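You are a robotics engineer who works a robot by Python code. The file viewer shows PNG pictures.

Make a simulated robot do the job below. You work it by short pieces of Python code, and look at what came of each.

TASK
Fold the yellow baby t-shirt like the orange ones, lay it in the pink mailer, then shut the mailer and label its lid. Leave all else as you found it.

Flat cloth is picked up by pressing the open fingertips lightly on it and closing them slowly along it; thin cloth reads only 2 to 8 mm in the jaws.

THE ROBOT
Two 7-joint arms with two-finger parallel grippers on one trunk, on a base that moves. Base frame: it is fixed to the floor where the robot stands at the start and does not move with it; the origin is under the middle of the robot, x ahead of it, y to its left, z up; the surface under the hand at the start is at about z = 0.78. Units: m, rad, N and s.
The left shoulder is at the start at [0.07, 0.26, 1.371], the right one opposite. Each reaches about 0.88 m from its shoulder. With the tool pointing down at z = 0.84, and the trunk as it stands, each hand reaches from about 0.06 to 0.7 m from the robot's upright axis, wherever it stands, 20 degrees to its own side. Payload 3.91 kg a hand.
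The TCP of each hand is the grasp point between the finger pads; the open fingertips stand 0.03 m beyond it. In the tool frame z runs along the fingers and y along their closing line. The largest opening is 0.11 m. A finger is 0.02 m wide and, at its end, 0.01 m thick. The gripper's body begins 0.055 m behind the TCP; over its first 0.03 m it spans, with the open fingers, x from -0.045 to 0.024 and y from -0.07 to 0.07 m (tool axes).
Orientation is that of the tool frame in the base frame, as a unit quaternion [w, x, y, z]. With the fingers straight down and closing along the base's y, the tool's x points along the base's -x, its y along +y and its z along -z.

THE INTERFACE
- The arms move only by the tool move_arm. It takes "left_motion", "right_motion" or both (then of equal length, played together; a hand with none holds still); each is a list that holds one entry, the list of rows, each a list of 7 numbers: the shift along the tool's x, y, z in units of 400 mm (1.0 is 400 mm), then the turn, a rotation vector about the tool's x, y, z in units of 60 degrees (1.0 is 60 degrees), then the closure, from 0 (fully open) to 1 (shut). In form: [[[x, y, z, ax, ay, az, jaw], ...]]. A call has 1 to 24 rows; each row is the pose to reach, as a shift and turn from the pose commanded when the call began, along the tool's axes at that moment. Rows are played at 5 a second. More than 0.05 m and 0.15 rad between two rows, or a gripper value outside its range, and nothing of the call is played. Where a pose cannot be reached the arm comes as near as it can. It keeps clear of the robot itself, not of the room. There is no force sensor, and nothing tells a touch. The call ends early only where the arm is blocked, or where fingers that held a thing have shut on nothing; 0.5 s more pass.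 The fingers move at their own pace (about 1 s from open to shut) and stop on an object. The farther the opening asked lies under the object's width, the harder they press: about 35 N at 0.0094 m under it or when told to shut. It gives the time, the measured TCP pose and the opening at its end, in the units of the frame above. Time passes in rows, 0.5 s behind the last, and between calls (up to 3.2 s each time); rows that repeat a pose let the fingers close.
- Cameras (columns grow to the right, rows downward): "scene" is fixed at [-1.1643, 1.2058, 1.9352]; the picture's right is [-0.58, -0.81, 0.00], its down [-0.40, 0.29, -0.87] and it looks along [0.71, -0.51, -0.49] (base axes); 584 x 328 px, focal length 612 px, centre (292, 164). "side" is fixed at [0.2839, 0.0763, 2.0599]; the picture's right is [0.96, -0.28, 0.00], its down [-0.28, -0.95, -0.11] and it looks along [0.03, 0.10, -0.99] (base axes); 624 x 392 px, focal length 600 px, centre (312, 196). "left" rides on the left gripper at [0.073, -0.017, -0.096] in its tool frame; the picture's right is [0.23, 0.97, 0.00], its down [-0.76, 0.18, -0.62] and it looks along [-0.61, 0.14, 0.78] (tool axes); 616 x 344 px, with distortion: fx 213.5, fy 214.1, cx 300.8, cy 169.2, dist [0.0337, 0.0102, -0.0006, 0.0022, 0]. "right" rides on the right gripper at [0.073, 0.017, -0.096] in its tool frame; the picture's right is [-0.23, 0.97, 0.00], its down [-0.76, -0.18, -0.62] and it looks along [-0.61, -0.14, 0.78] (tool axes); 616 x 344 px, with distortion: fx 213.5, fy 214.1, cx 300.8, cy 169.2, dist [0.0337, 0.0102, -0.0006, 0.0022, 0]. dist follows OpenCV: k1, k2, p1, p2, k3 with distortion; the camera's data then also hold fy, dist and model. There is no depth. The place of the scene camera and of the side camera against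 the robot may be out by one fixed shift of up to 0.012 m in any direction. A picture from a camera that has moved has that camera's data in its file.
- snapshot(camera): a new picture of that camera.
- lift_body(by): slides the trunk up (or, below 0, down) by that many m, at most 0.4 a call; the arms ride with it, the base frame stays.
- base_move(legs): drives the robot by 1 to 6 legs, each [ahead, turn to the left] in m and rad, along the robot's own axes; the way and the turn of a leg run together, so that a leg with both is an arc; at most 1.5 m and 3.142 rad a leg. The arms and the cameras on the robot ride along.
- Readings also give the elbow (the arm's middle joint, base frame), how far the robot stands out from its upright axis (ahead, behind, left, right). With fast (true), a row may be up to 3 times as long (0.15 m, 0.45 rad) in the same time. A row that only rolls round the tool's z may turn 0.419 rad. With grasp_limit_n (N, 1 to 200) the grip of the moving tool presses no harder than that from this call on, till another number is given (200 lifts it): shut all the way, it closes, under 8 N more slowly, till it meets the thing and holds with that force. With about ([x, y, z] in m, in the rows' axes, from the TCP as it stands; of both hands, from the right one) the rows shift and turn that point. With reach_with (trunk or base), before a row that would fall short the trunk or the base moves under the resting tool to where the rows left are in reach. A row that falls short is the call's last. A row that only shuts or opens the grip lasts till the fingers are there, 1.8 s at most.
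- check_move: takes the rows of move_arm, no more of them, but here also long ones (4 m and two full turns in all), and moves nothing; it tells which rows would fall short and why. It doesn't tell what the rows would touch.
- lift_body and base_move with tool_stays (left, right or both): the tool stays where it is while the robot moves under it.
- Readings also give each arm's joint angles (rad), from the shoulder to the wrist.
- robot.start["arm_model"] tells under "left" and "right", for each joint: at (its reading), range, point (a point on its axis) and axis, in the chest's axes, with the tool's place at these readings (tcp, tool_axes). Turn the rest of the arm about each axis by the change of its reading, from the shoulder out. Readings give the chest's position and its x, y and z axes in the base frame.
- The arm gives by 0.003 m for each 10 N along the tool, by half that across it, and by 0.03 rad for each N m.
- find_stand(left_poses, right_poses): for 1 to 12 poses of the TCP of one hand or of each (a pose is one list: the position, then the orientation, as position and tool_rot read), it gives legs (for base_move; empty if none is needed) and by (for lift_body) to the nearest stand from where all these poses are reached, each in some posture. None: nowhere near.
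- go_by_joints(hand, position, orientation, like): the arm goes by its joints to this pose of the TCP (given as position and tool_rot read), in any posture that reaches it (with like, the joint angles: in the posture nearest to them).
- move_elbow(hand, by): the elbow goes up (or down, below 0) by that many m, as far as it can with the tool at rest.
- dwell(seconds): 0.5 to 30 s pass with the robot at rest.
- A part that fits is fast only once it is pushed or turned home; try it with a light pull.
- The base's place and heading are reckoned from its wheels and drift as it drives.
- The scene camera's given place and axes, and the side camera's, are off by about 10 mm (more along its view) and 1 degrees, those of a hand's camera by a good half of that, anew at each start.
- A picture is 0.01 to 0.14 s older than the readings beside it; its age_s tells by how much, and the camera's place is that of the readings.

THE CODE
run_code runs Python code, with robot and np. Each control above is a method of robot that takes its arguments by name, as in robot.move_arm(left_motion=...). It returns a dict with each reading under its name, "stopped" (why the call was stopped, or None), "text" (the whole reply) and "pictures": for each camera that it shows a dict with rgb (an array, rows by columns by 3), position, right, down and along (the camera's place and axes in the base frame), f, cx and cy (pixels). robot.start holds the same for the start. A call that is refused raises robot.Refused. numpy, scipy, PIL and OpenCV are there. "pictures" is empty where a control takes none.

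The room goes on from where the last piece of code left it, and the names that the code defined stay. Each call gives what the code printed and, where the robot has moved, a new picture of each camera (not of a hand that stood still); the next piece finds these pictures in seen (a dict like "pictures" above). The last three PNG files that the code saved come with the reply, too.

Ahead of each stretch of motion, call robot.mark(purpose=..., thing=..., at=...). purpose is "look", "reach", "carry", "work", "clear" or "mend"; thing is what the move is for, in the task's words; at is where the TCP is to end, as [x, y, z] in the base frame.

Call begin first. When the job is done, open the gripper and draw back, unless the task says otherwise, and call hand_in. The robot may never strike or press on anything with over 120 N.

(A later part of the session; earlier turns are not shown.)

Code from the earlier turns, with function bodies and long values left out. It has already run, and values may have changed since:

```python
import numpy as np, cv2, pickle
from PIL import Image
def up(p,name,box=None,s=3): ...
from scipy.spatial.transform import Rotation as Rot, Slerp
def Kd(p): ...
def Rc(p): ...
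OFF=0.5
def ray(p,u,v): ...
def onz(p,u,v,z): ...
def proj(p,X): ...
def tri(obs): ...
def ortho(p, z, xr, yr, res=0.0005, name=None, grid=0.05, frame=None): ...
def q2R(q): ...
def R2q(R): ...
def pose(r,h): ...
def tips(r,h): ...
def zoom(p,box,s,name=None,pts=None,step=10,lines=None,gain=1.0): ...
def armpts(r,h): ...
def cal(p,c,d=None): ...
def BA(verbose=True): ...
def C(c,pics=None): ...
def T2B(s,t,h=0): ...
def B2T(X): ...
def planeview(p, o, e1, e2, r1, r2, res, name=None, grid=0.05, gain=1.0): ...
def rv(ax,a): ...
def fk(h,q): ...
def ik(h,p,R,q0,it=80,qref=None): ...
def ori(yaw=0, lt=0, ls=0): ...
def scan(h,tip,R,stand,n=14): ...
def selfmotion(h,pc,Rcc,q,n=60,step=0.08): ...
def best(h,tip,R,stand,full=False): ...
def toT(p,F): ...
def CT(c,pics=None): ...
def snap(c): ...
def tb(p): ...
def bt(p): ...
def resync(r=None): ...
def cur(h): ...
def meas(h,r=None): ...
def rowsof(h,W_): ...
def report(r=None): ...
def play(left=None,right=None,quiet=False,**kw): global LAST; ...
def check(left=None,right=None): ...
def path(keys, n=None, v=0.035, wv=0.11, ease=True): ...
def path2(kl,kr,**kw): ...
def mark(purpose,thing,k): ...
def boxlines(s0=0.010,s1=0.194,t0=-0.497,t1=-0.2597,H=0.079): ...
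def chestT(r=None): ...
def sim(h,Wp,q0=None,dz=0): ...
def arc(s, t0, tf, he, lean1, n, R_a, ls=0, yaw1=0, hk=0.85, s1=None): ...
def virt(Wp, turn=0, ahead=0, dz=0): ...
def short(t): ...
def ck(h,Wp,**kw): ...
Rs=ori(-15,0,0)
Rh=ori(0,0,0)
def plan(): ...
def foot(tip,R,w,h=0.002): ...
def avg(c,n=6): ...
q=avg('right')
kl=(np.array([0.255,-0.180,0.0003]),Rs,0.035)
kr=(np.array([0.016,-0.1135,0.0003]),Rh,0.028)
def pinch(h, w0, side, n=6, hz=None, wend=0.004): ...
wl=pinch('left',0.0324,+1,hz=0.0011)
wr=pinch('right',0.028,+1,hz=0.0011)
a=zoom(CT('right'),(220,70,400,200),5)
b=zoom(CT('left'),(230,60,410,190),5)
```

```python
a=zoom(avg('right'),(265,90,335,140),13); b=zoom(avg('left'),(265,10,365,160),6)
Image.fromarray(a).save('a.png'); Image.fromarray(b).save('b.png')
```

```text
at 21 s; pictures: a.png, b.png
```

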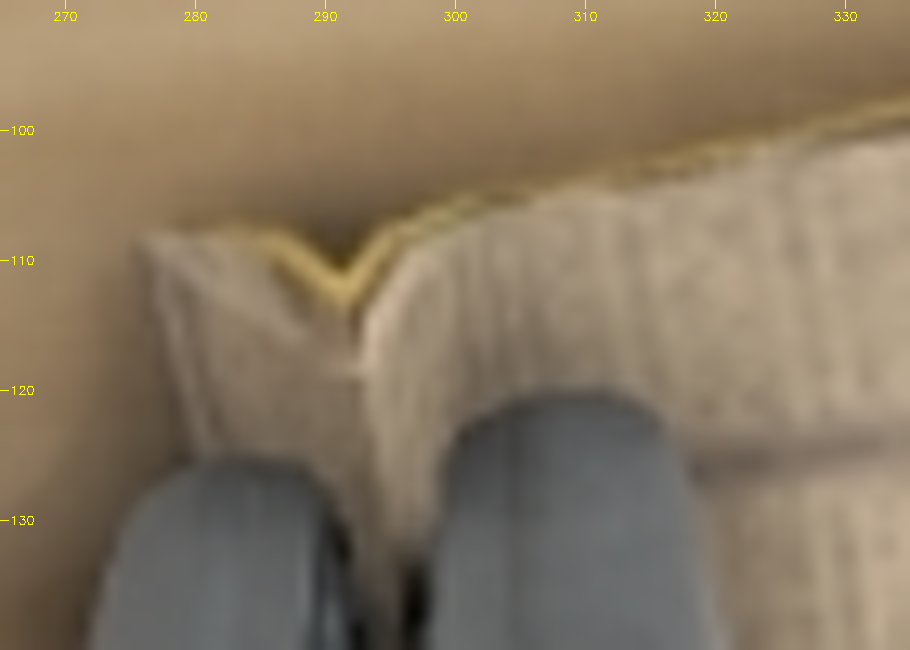

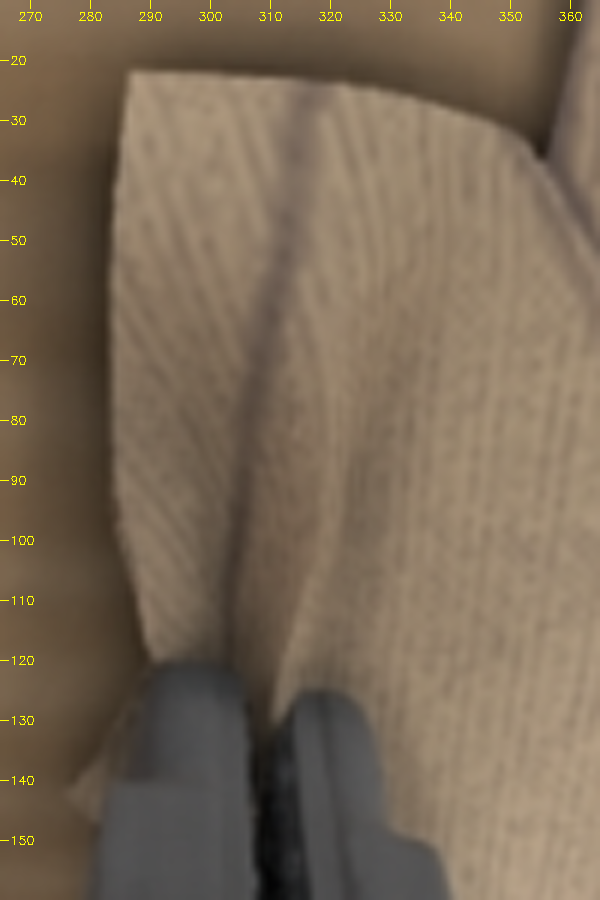

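```python
def arc2(h,tf,he,Rb,n,hk=0.85,s1=None,h0=0.003):
    tip,Ra,_=cur(h); r=abs(tip[1]-tf); sg=np.sign(tip[1]-tf); pe=np.pi-np.arcsin(min(0.9,(he-h0)/(r*hk))); out=[]
    sl=Slerp([0,1],Rot.from_matrix([Ra,Rb]))
    for i in range(1,n+1):
        x=i/n; x=0.4*x+0.6*(3*x*x-2*x**3); ph=pe*x
        out.append((np.array([tip[0] if s1 is None else tip[0]+(s1-tip[0])*x,tf+sg*r*np.cos(ph),h0+hk*r*np.sin(ph)]),sl(x).as_matrix(),0.0))
    return out
al=arc2('left',-0.073,0.028,ori(5,35,0),14,s1=0.257); ar=arc2('right',-0.072,0.018,ori(0,25,-22),14)
print(al[-1][0],ar[-1][0],check(al,ar))
if all(t.startswith('every') for _,t in check(al,ar)):
    mark('work','yellow baby t-shirt',al[-1]); play(al,ar)
```

```text
[0.257      0.01552585 0.028     ] [ 0.016      -0.04836039  0.018     ] [('left', 'every row is in reach'), ('right', 'every row is in reach')]
left tip [0.2577 0.0157 0.0282] err [0.7 0.1 0.2] rot 0.3 w 0.0032 elbow [0.17 0.37 0.39] q [ 0.95  0.73 -1.64  1.56 -0.54 -0.08  2.54]
right tip [ 0.016  -0.0487  0.0182] err [ 0.  -0.3  0.2] rot 0.3 w 0.0036 elbow [-0.09 -0.26  0.24] q [ 0.52 -0.11 -1.92  1.56  0.44 -1.99  1.18]
t 24.5 chest h 0.567 stopped None
at 25 s; pictures: scene, right, left, side
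```

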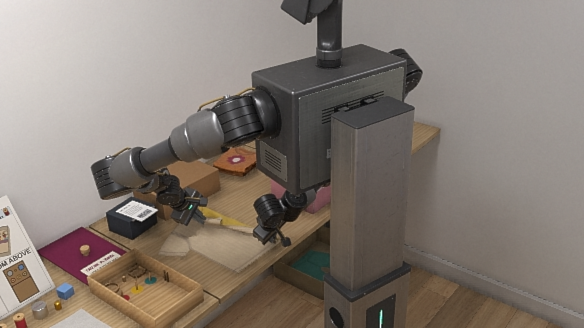

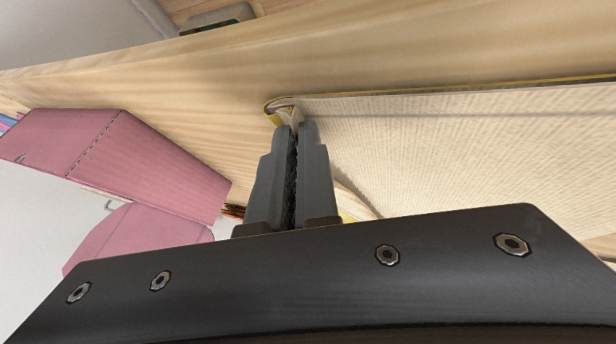

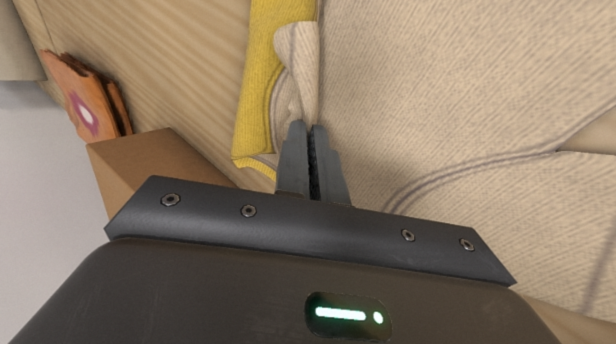

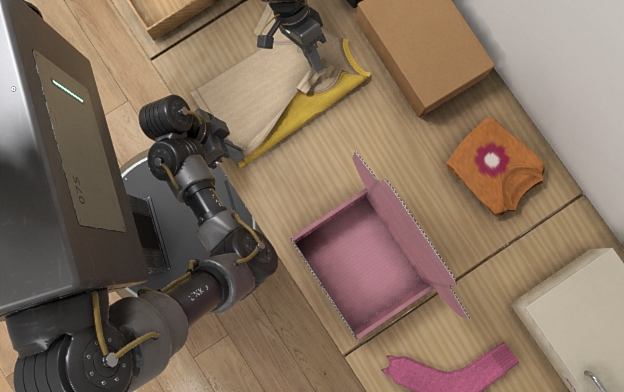

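```python
def top(c='side',z=0.005,sr=(-0.05,0.42),tr=(-0.25,0.25),res=0.0005,name=None,q=None,gain=1.0):
    return planeview(q or CT(c),(0,0,z),(0,-1,0),(1,0,0),(-tr[1],-tr[0]),sr,res,name,gain=gain)
top(name='a.png',q=avg('side',3))
zoom(CT('left'),(200,0,400,200),5,'b.png'); zoom(CT('right'),(240,70,400,230),6,'c.png');
```

```text
at 26 s; pictures: a.png, b.png, c.png
```

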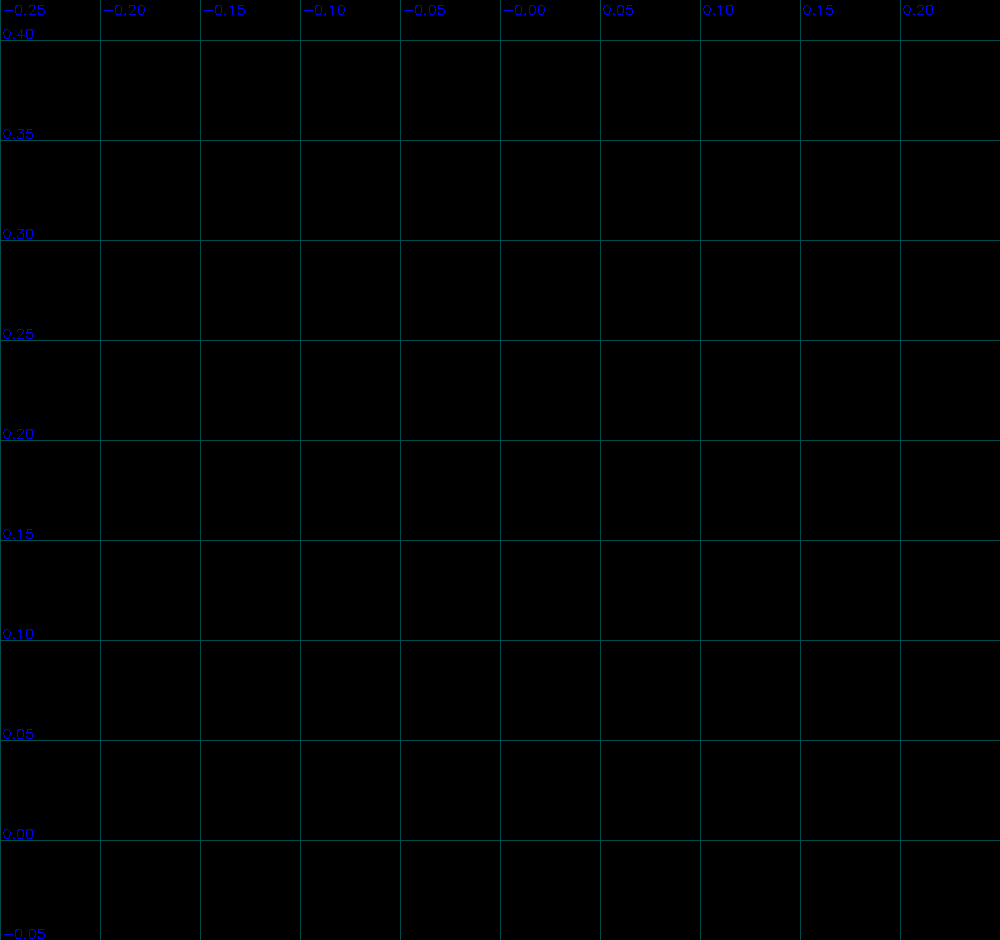

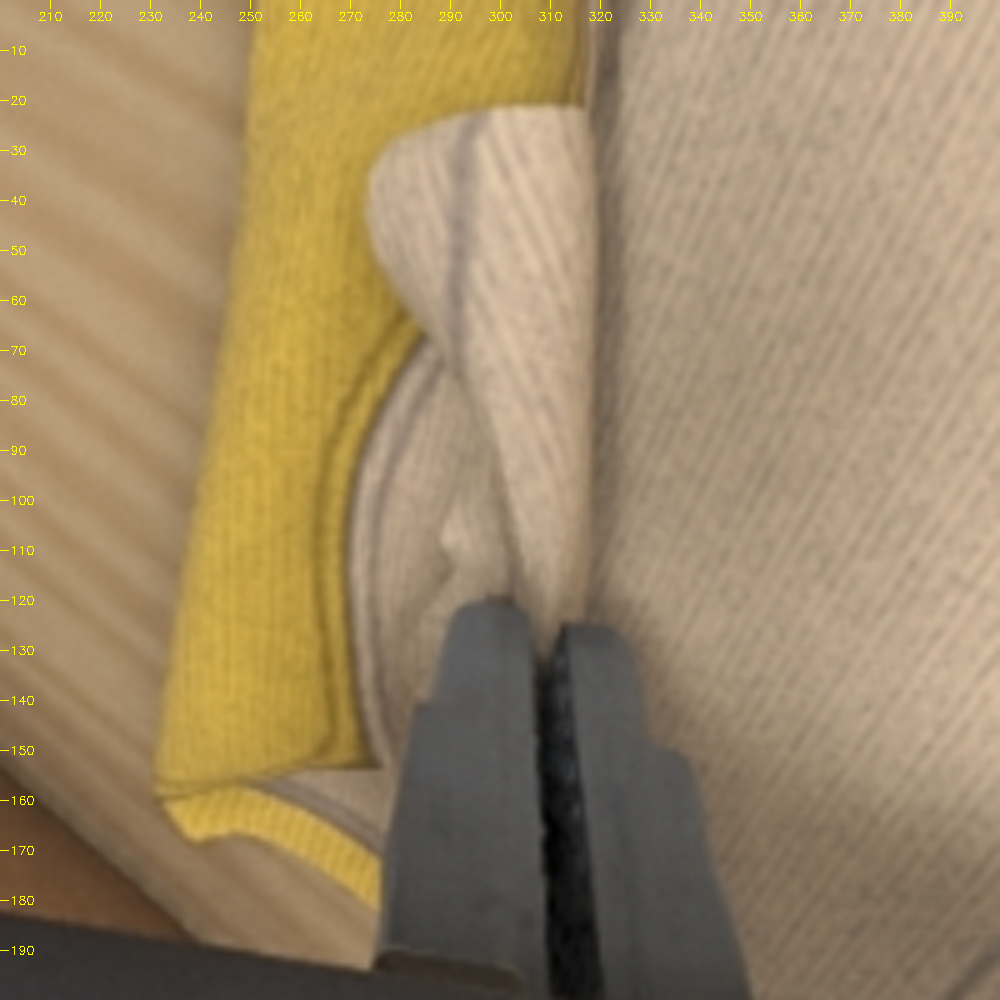

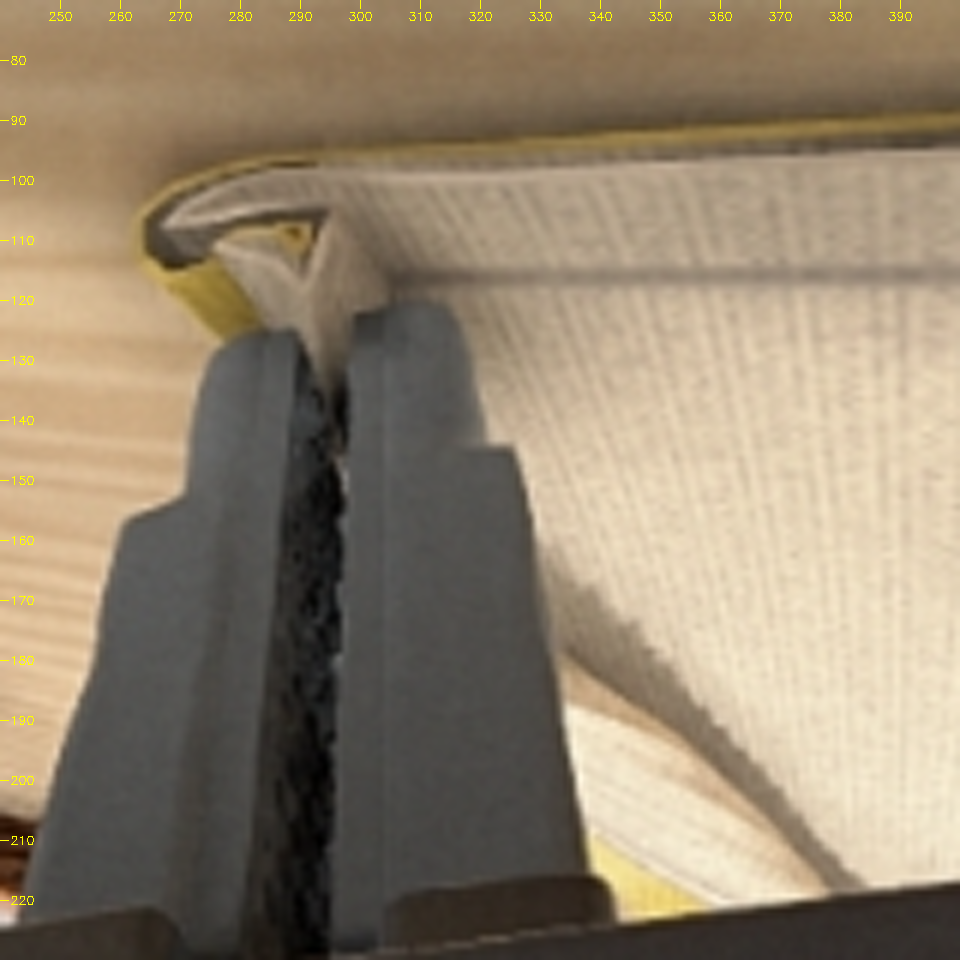

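```python
def planeview(p,o,e1,e2,r1,r2,res,name=None,grid=0.05,gain=1.0,lab=1):
    a=np.arange(r1[0],r1[1],res); b=np.arange(r2[1],r2[0],-res)
    Aa,Bb=np.meshgrid(a,b); X=np.array(o)+Aa[...,None]*np.array(e1)+Bb[...,None]*np.array(e2)
    uv=proj(p,X.reshape(-1,3)).astype(np.float32)-OFF
    im=cv2.remap(p['rgb'],uv[:,0].reshape(Aa.shape),uv[:,1].reshape(Aa.shape),cv2.INTER_CUBIC)
    im=np.clip(im*gain,0,255).astype(np.uint8); ov=im.copy()
    for x in np.arange(np.ceil(r1[0]/grid)*grid,r1[1],grid):
        c=int(round((x-r1[0])/res)); cv2.line(ov,(c,0),(c,im.shape[0]),(0,255,255),1)
        for I in(im,ov): cv2.putText(I,'%.2f'%(lab*x),(c+2,14),0,0.45,(0,0,255),1)
    for y in np.arange(np.ceil(r2[0]/grid)*grid,r2[1],grid):
        r=int(round((r2[1]-y)/res)); cv2.line(ov,(0,r),(im.shape[1],r),(0,255,255),1)
        for I in(im,ov): cv2.putText(I,'%.2f'%y,(2,r-2),0,0.45,(0,0,255),1)
    im=cv2.addWeighted(im,0.7,ov,0.3,0)
    if name: Image.fromarray(im).save(name)
    return im
def top(c='side',z=0.005,sr=(-0.05,0.42),tr=(-0.2,0.25),res=0.0005,name=None,q=None,gain=1.0,grid=0.05):
    return planeview(q or CT(c),(0,0,z),(0,-1,0),(1,0,0),(-tr[1],-tr[0]),sr,res,name,gain=gain,lab=-1,grid=grid)
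Image.fromarray(np.hstack([top(q=avg('side',3)),top(q=avg('scene',3))])).save('a.png')
```

```text
at 26 s; pictures: a.png
```

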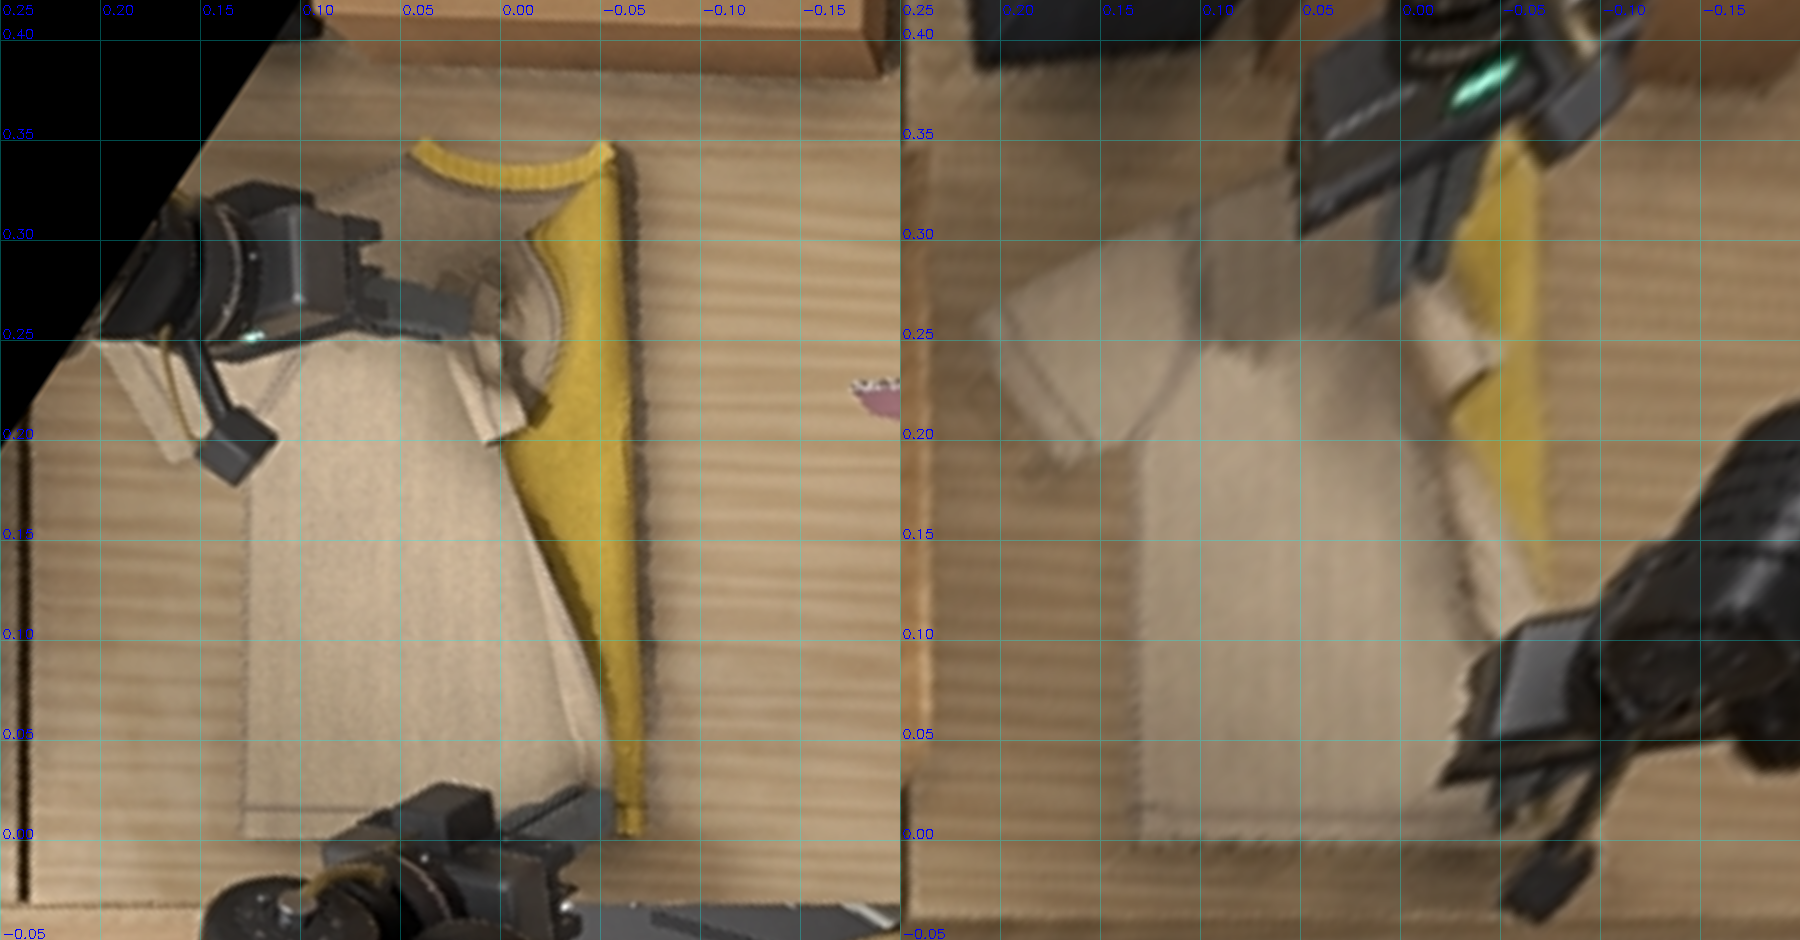

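```python
RL=cur('left')[1]; RR=cur('right')[1]
wl=path([cur('left'),((0.263,-0.004,0.021),RL,0.0)],n=3); wr=path([cur('right'),((0.016,-0.045,0.016),RR,0.0)],n=3)
mark('work','yellow baby t-shirt',wl[-1]); play(wl,wr,quiet=True)
kl=[((0.263,0.002,0.023),RL,0.016),((0.263,0.008,0.026),RL,0.024),((0.262,0.028,0.028),ori(4,30),0.027),((0.26,0.055,0.035),ori(3,24),0.03),((0.255,0.085,0.06),ori(0,16),0.034),((0.25,0.10,0.085),ori(0,10),0.034)]
kr=[((0.016,-0.039,0.016),RR,0.016),((0.016,-0.034,0.017),ori(0,22,-22),0.022),((0.016,-0.022,0.017),ori(0,15,-22),0.025),((0.016,-0.008,0.02),ori(0,8,-22),0.028),((0.016,0.0,0.045),ori(0,0,-22),0.028),((0.016,0.003,0.07),ori(0,-5,-22),0.028)]
c=check(kl,kr); print(c)
if all(t.startswith('every') for _,t in c):
    mark('clear','yellow baby t-shirt',(np.array(kl[-1][0]),kl[-1][1])); play(kl,kr)
Image.fromarray(np.hstack([top(q=avg('side',3)),top(q=avg('scene',3))])).save('a.png')
```

```text
[('left', 'every row is in reach'), ('right', 'every row is in reach')]
left tip [0.2495 0.0981 0.0849] err [-0.5 -1.9 -0.1] rot 0.3 w 0.0344 elbow [0.21 0.37 0.46] q [ 1.21  0.74 -1.72  1.79 -1.06 -0.3   2.82]
right tip [0.016  0.0018 0.0701] err [ 0.  -1.2  0.1] rot 0.1 w 0.028 elbow [-0.12 -0.31  0.22] q [ 0.44  0.05 -1.73  1.93  0.54 -1.69  0.93]
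t 29.3 chest h 0.567 stopped None
at 29 s; pictures: scene, right, left, side, a.png
```

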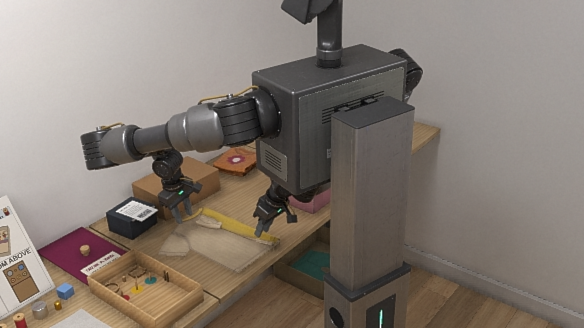

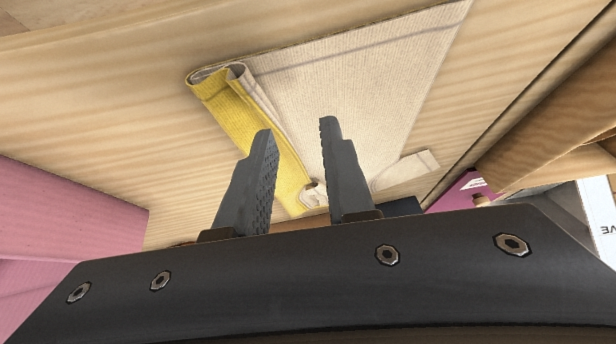

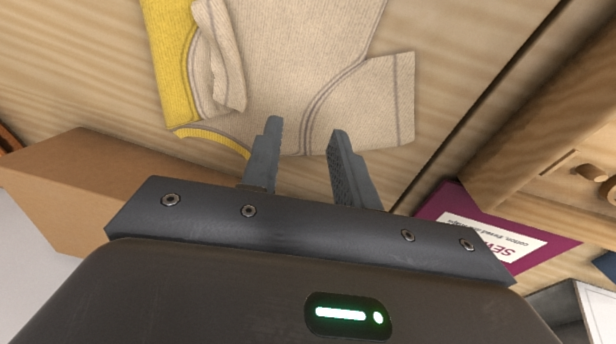

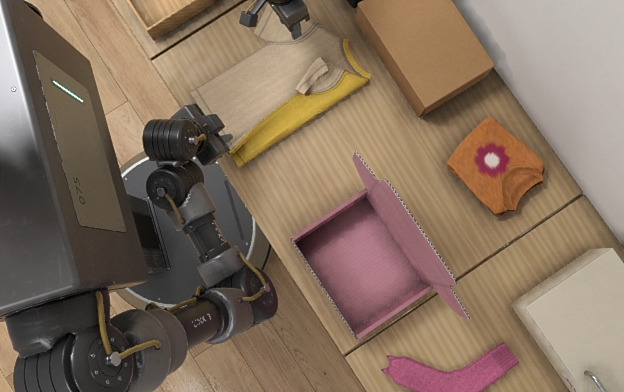

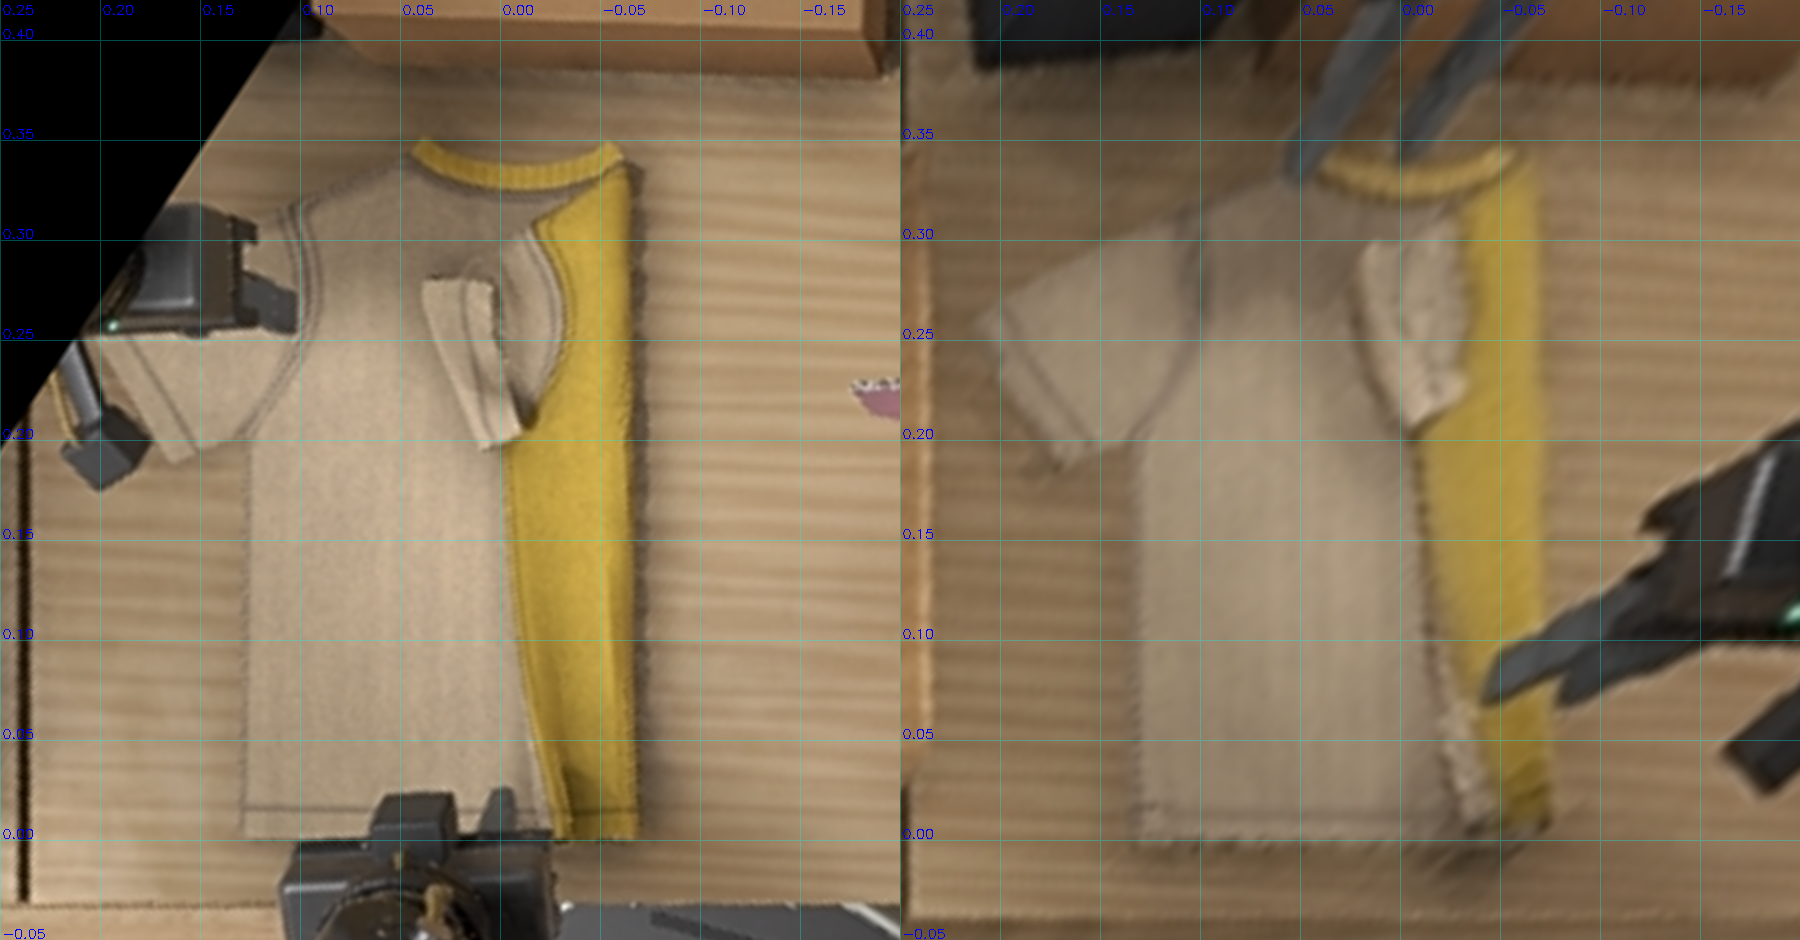

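```python
zoom(avg('left',3),(130,0,330,170),7,'a.png'); zoom(avg('right',3),(175,40,345,220),7,'b.png');
```

```text
at 29 s; pictures: a.png, b.png
```

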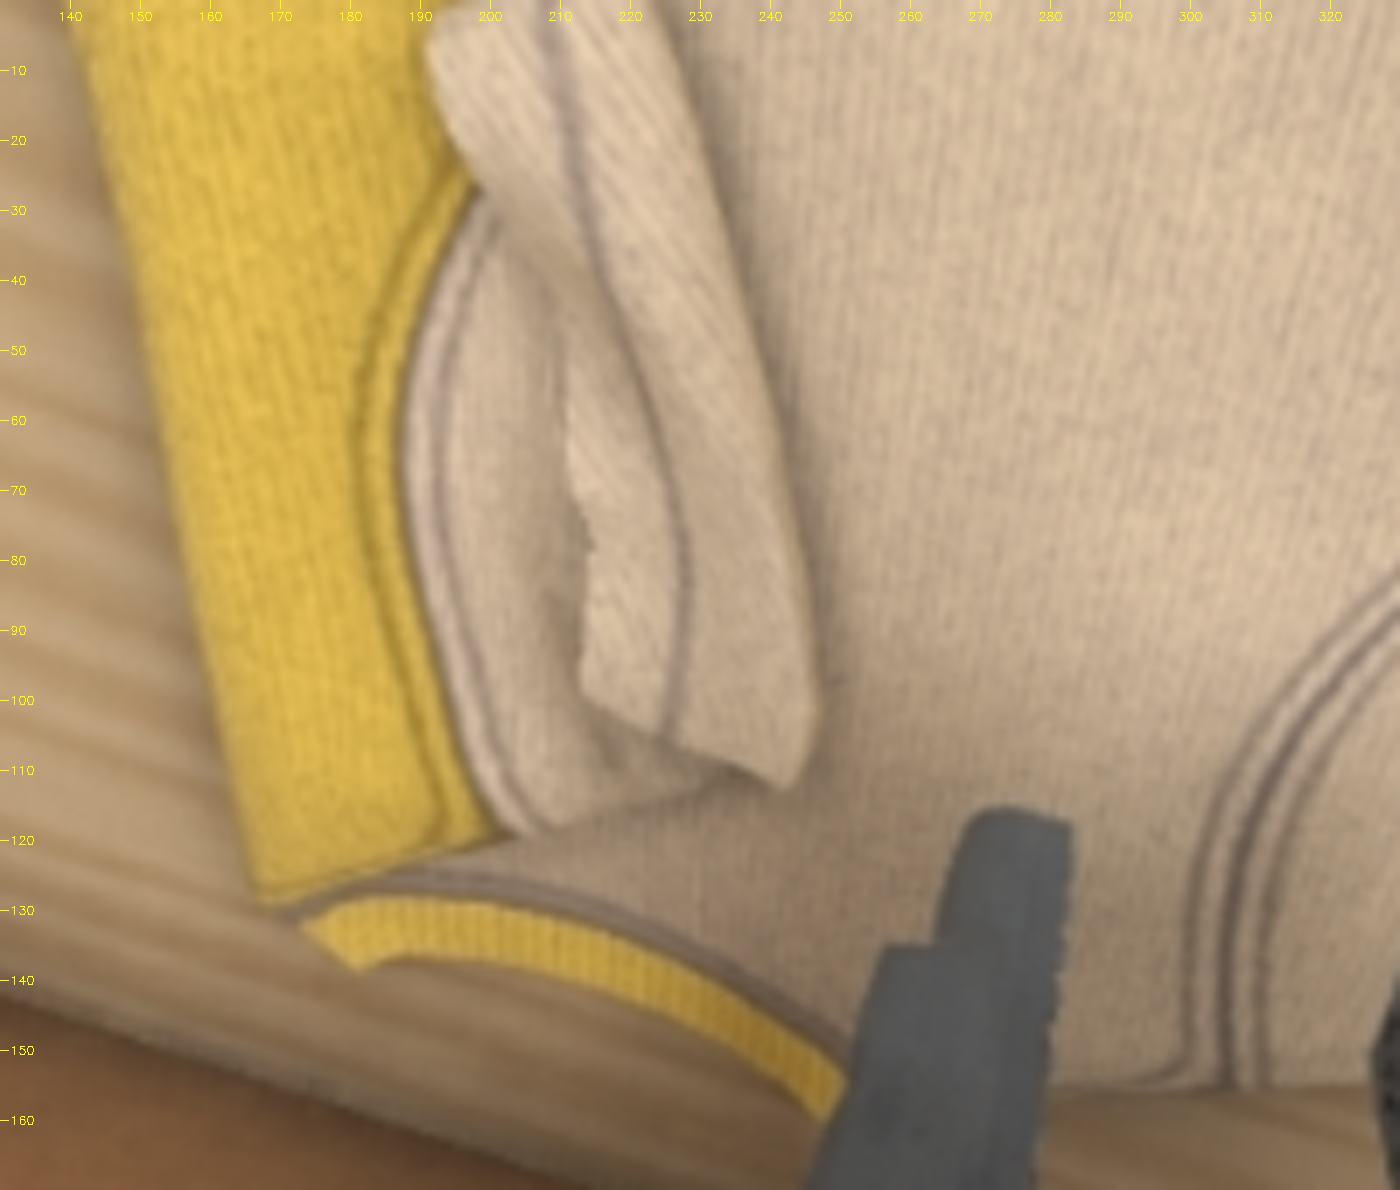

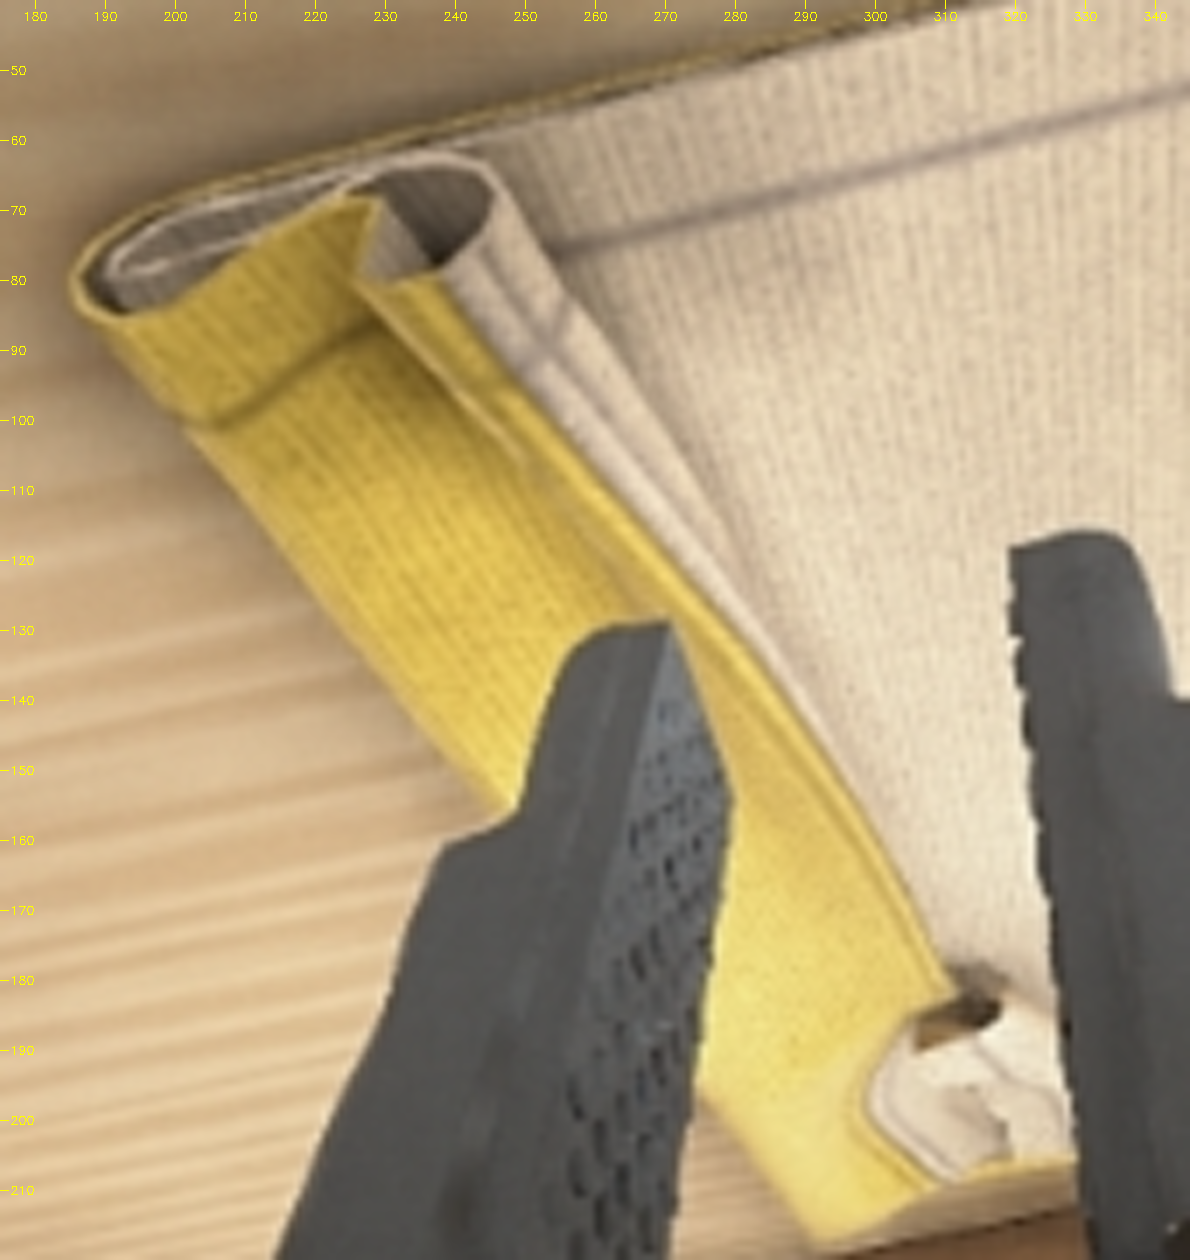

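```python
sd=CT('side'); lf=CT('left'); rt=CT('right')
def sdpx(s,t,z=0.005): return proj(sd,np.array([s,t,z]))[0]
for nm,cam,uv,st in [('cuff loop far',lf,(243,112),(0.279,0.039)),('cuff corner',lf,(212.5,100),(0.278,0.004)),('shoulder fold',lf,(166,129),(0.335,-0.064)),('collarR',lf,(181,138.5),(0.350,-0.054)),
    ('cuff lo',rt,(304,189),(0.206,-0.011)),('cuff lo loop',rt,(319,183),(0.196,0.011)),('hem ridge',rt,(226,80.5),(0.002,-0.035)),('hem fold',rt,(185,80),(0.002,-0.068))]:
    X,e=tri([(cam,*uv),(sd,*sdpx(*st))]); print(nm,X.round(4),e)
Image.fromarray(np.hstack([top('left',z=0.003,sr=(0.15,0.42)),top('right',z=0.003,sr=(-0.05,0.22))])).save('a.png')
```

```text
cuff loop far [0.2743 0.032  0.0292] [array([0., 0.]), array([-0.,  0.])]
cuff corner [ 0.2742 -0.0011  0.0242] [array([0. , 0.1]), array([-0.,  0.])]
shoulder fold [ 0.3336 -0.0654  0.0124] [array([-0.1, -0.3]), array([ 0.1, -0.1])]
collarR [ 0.3495 -0.0542  0.0035] [array([0.3, 0.8]), array([-0.2,  0.4])]
cuff lo [ 0.204  -0.0156  0.017 ] [array([1. , 0.1]), array([0.3, 0.7])]
cuff lo loop [0.1944 0.0073 0.017 ] [array([0.3, 0. ]), array([0.1, 0.2])]
hem ridge [ 0.0022 -0.0383  0.0184] [array([0.4, 0.2]), array([-0. ,  0.1])]
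hem fold [ 0.0017 -0.0688  0.0073] [array([0.8, 0.4]), array([-0.1,  0.2])]
at 29 s; pictures: a.png
```

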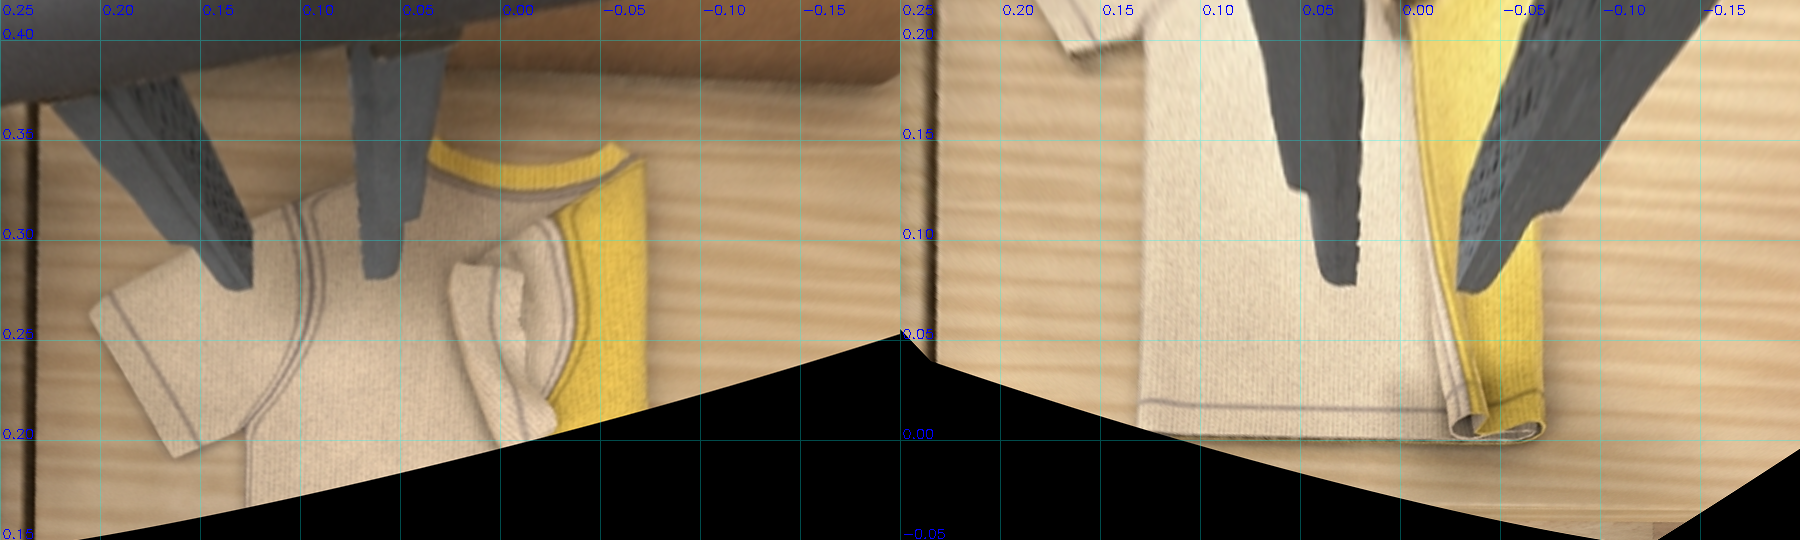

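```python
def spread(tip,R,w0,w1,side,n):
    # open from w0 to w1 while the finger on tool-y side `side` stays put
    return [(np.array(tip)-R[:,1]*side*(w-w0)/2,R,w) for w in np.linspace(w0,w1,n+1)[1:]]
best_=None
for ls in (0,-8,-15,-22):
    Rr_=ori(0,-1.5,ls); h=0.0046+0.01*np.sin(np.radians(-ls))
    pr_=np.array([0.013,-0.052,h])
    wr=path([cur('right'),((0.014,-0.046,0.04),ori(0,-2,ls),0.006),(pr_,Rr_,0.002)],n=8)+spread(pr_,Rr_,0.002,0.05,-1,6)
    t=ck('right',wr); print(ls,t)
    if t=='OK': break
Rl_=ori(15,-1.2,0); pl_=np.array([0.254,-0.022,0.0046])
wl=path([cur('left'),((0.254,-0.012,0.055),ori(13,2),0.006),(pl_,Rl_,0.002)],n=8)+spread(pl_,Rl_,0.002,0.085,-1,6)
print(ck('left',wl))
print(np.array([w[0] for w in wl]).round(3))
```

```text
0 OK
OK
[[ 0.251  0.08   0.084]
 [ 0.252  0.053  0.082]
 [ 0.253  0.027  0.076]
 [ 0.254  0.005  0.068]
 [ 0.254 -0.01   0.058]
 [ 0.254 -0.017  0.043]
 [ 0.254 -0.021  0.022]
 [ 0.254 -0.022  0.005]
 [ 0.252 -0.015  0.005]
 [ 0.25  -0.009  0.005]
 [ 0.249 -0.002  0.005]
 [ 0.247  0.005  0.005]
 [ 0.245  0.011  0.005]
 [ 0.243  0.018  0.005]]
at 29 s; pictures: scene, side
```

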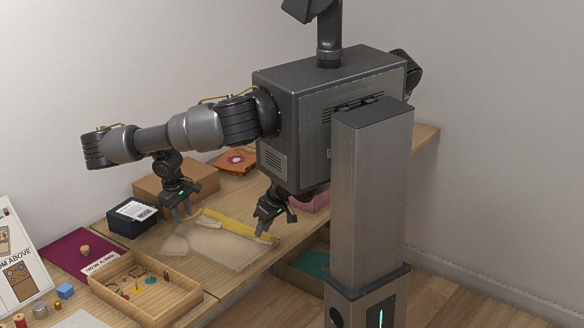

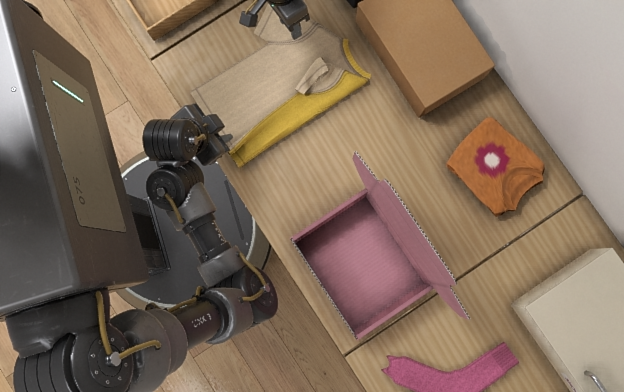

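```python
wl=[(p,R,0.0 if 0<i<8 else w) for i,(p,R,w) in enumerate(wl)]; wr=[(p,R,0.0 if i<8 else w) for i,(p,R,w) in enumerate(wr)]
mark('mend','yellow baby t-shirt',wl[-1]); play(wl,wr)
a=zoom(snap('right'),(200,60,420,220),4); b=zoom(snap('left'),(200,10,420,170),4)
Image.fromarray(np.hstack([b,a])).save('a.png')
```

```text
left tip [0.2433 0.0168 0.006 ] err [ 0.  -1.3  0.5] rot 0.3 w 0.0848 elbow [0.19 0.23 0.36] q [ 0.94  0.35 -1.41  1.33 -1.35 -0.56  2.99]
right tip [ 0.013  -0.0299  0.0061] err [ 0.  -1.9  0.9] rot 0.2 w 0.05 elbow [-0.2  -0.24  0.2 ] q [ 0.13 -0.06 -1.18  1.66  0.58 -1.78  0.32]
t 33.2 chest h 0.567 stopped None
at 33 s; pictures: scene, right, left, side, a.png
```

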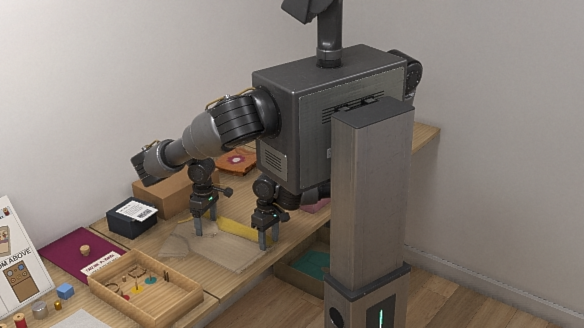

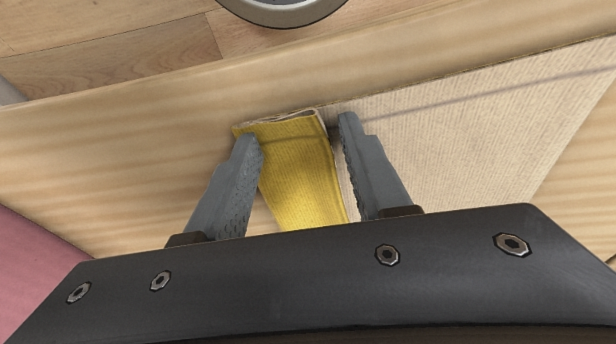

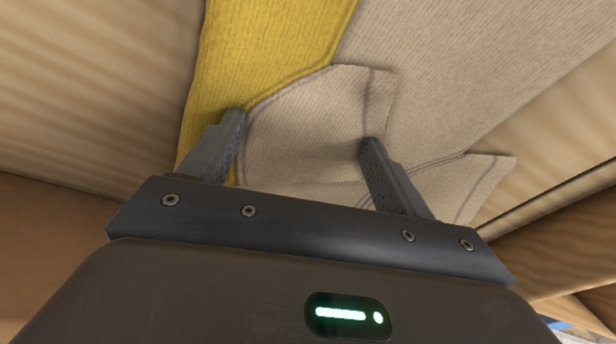

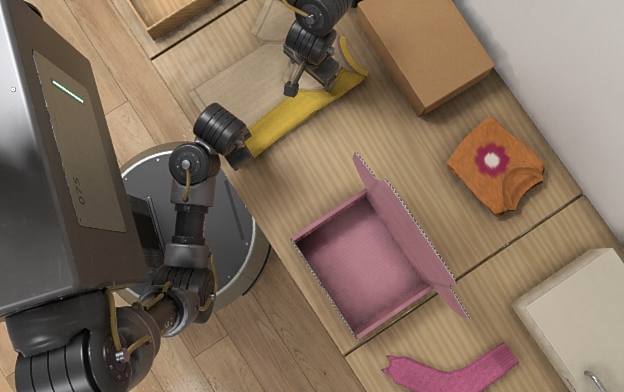

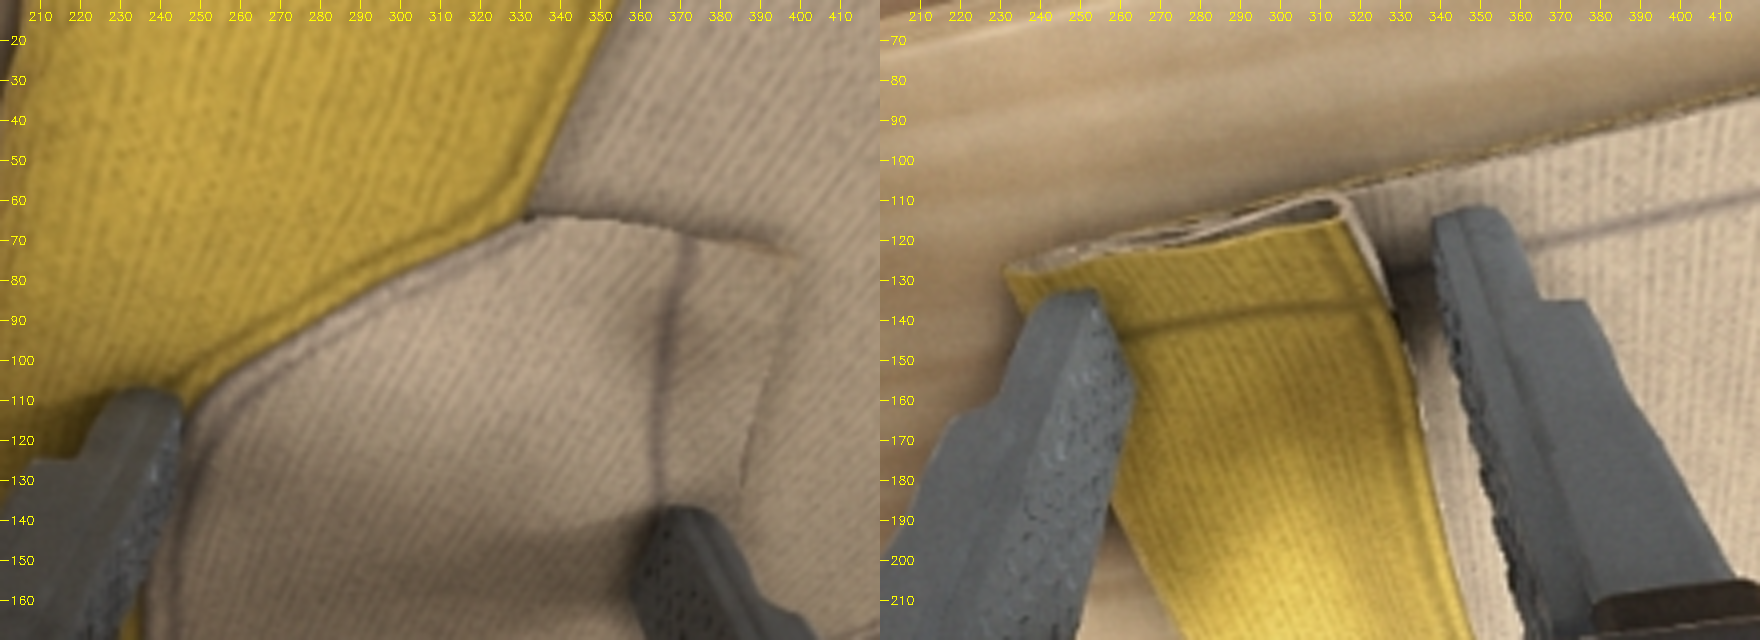

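```python
cl=cur('left'); cr=cur('right')
wl=path([cl,(cl[0]+[0,0.002,0.02],cl[1],cl[2]),((0.25,0.03,0.065),ori(-10),0.04)],n=5)
wr=path([cr,(cr[0]+[0,0.001,0.02],cr[1],cr[2]),((0.016,-0.012,0.055),ori(-10,0,-15),0.03)],n=5)
c=check(wl,wr); print(c)
if all(t.startswith('every') for _,t in c):
    mark('clear','yellow baby t-shirt',wl[-1]); play(wl,wr)
Image.fromarray(np.hstack([top(q=avg('side',3)),top(q=avg('scene',3))])).save('a.png')
for turn in (15,20,25):
  for dz in (0,0.05):
    s=''
    for yaw,ls in ((0,0),(0,-10),(0,-20),(-25,-10),(25,-10)):
        Rh=ori(yaw,0,0); Rh=Rot.from_rotvec(Rh[:,1]*np.radians(ls)).as_matrix()@Rh
        Wr=[((0.016,0.114,0.03),Rh,0.03),((0.016,0.114,0.0),Rh,0.03),((0.016,0.08,0.025),ori(0,-15,-15),0),((0.016,0.05,0.012),ori(0,-20,-15),0),((0.016,0.0,0.008),ori(0,-5,-15),0)]
        s+=' (%d,%d):%s'%(yaw,ls,ck('right',Wr,turn=turn,dz=dz)[:12])
    Wl=[((0.23,0.18,0.03),ori(-32),0.03),((0.23,0.18,0.0),ori(-32),0.03),((0.23,0.12,0.075),ori(-15,-5),0),((0.23,0.04,0.075),ori(5,-10),0),((0.23,-0.025,0.016),ori(25,-15),0),((0.215,-0.06,0.011),ori(25,0),0)]
    print(turn,dz,s,'| L',ck('left',Wl,turn=turn,dz=dz)[:90])
```

```text
[('left', 'every row is in reach'), ('right', 'every row is in reach')]
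left tip [0.2507 0.029  0.0651] err [ 0.7 -1.   0.1] rot 0.2 w 0.0396 elbow [0.22 0.25 0.42] q [ 1.15  0.43 -1.61  1.54 -1.34 -0.37  2.76]
right tip [ 0.0161 -0.0136  0.0554] err [ 0.1 -1.6  0.4] rot 0.2 w 0.03 elbow [-0.13 -0.29  0.22] q [ 0.39  0.02 -1.63  1.85  0.62 -1.79  0.92]
t 34.7 chest h 0.567 stopped None
15 0  (0,0):row 1, 2, 3  (0,-10):row 1, 2 (ro (0,-20):row 1, 2 (ro (-25,-10):row 1, 2, 3  (25,-10):row 1, 2 (ro | L row 5 (row 5: the arm would meet the robot's body; short by 0.006 m and 0.017 rad; another
15 0.05  (0,0):row 1, 2, 3  (0,-10):row 1, 2 (ro (0,-20):row 1, 2 (ro (-25,-10):row 1, 2, 3  (25,-10):row 1, 2 (ro | L row 5 (row 5: the arm would meet the robot's body; short by 0.028 m and 0.105 rad; another
20 0  (0,0):row 1, 2 (ro (0,-10):OK (0,-20):OK (-25,-10):row 1, 2 (ro (25,-10):OK | L row 5, 6 (row 5: the arm would meet the robot's body; short by 0.034 m and 0.14 rad; anoth
20 0.05  (0,0):row 1, 2 (ro (0,-10):OK (0,-20):OK (-25,-10):row 1, 2 (ro (25,-10):OK | L row 5, 6 (row 5: the arm would meet the robot's body; short by 0.054 m and 0.209 rad; the 
25 0  (0,0):row 2 (row 2 (0,-10):OK (0,-20):OK (-25,-10):OK (25,-10):OK | L row 5, 6 (row 5: the arm would meet the robot's body; short by 0.064 m and 0.262 rad; the 
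25 0.05  (0,0):row 1, 2 (ro (0,-10):OK (0,-20):OK (-25,-10):OK (25,-10):OK | L row 5, 6 (row 5: the arm would meet the robot's body; short by 0.083 m and 0.332 rad; the
at 35 s; pictures: scene, right, left, side, a.png
```

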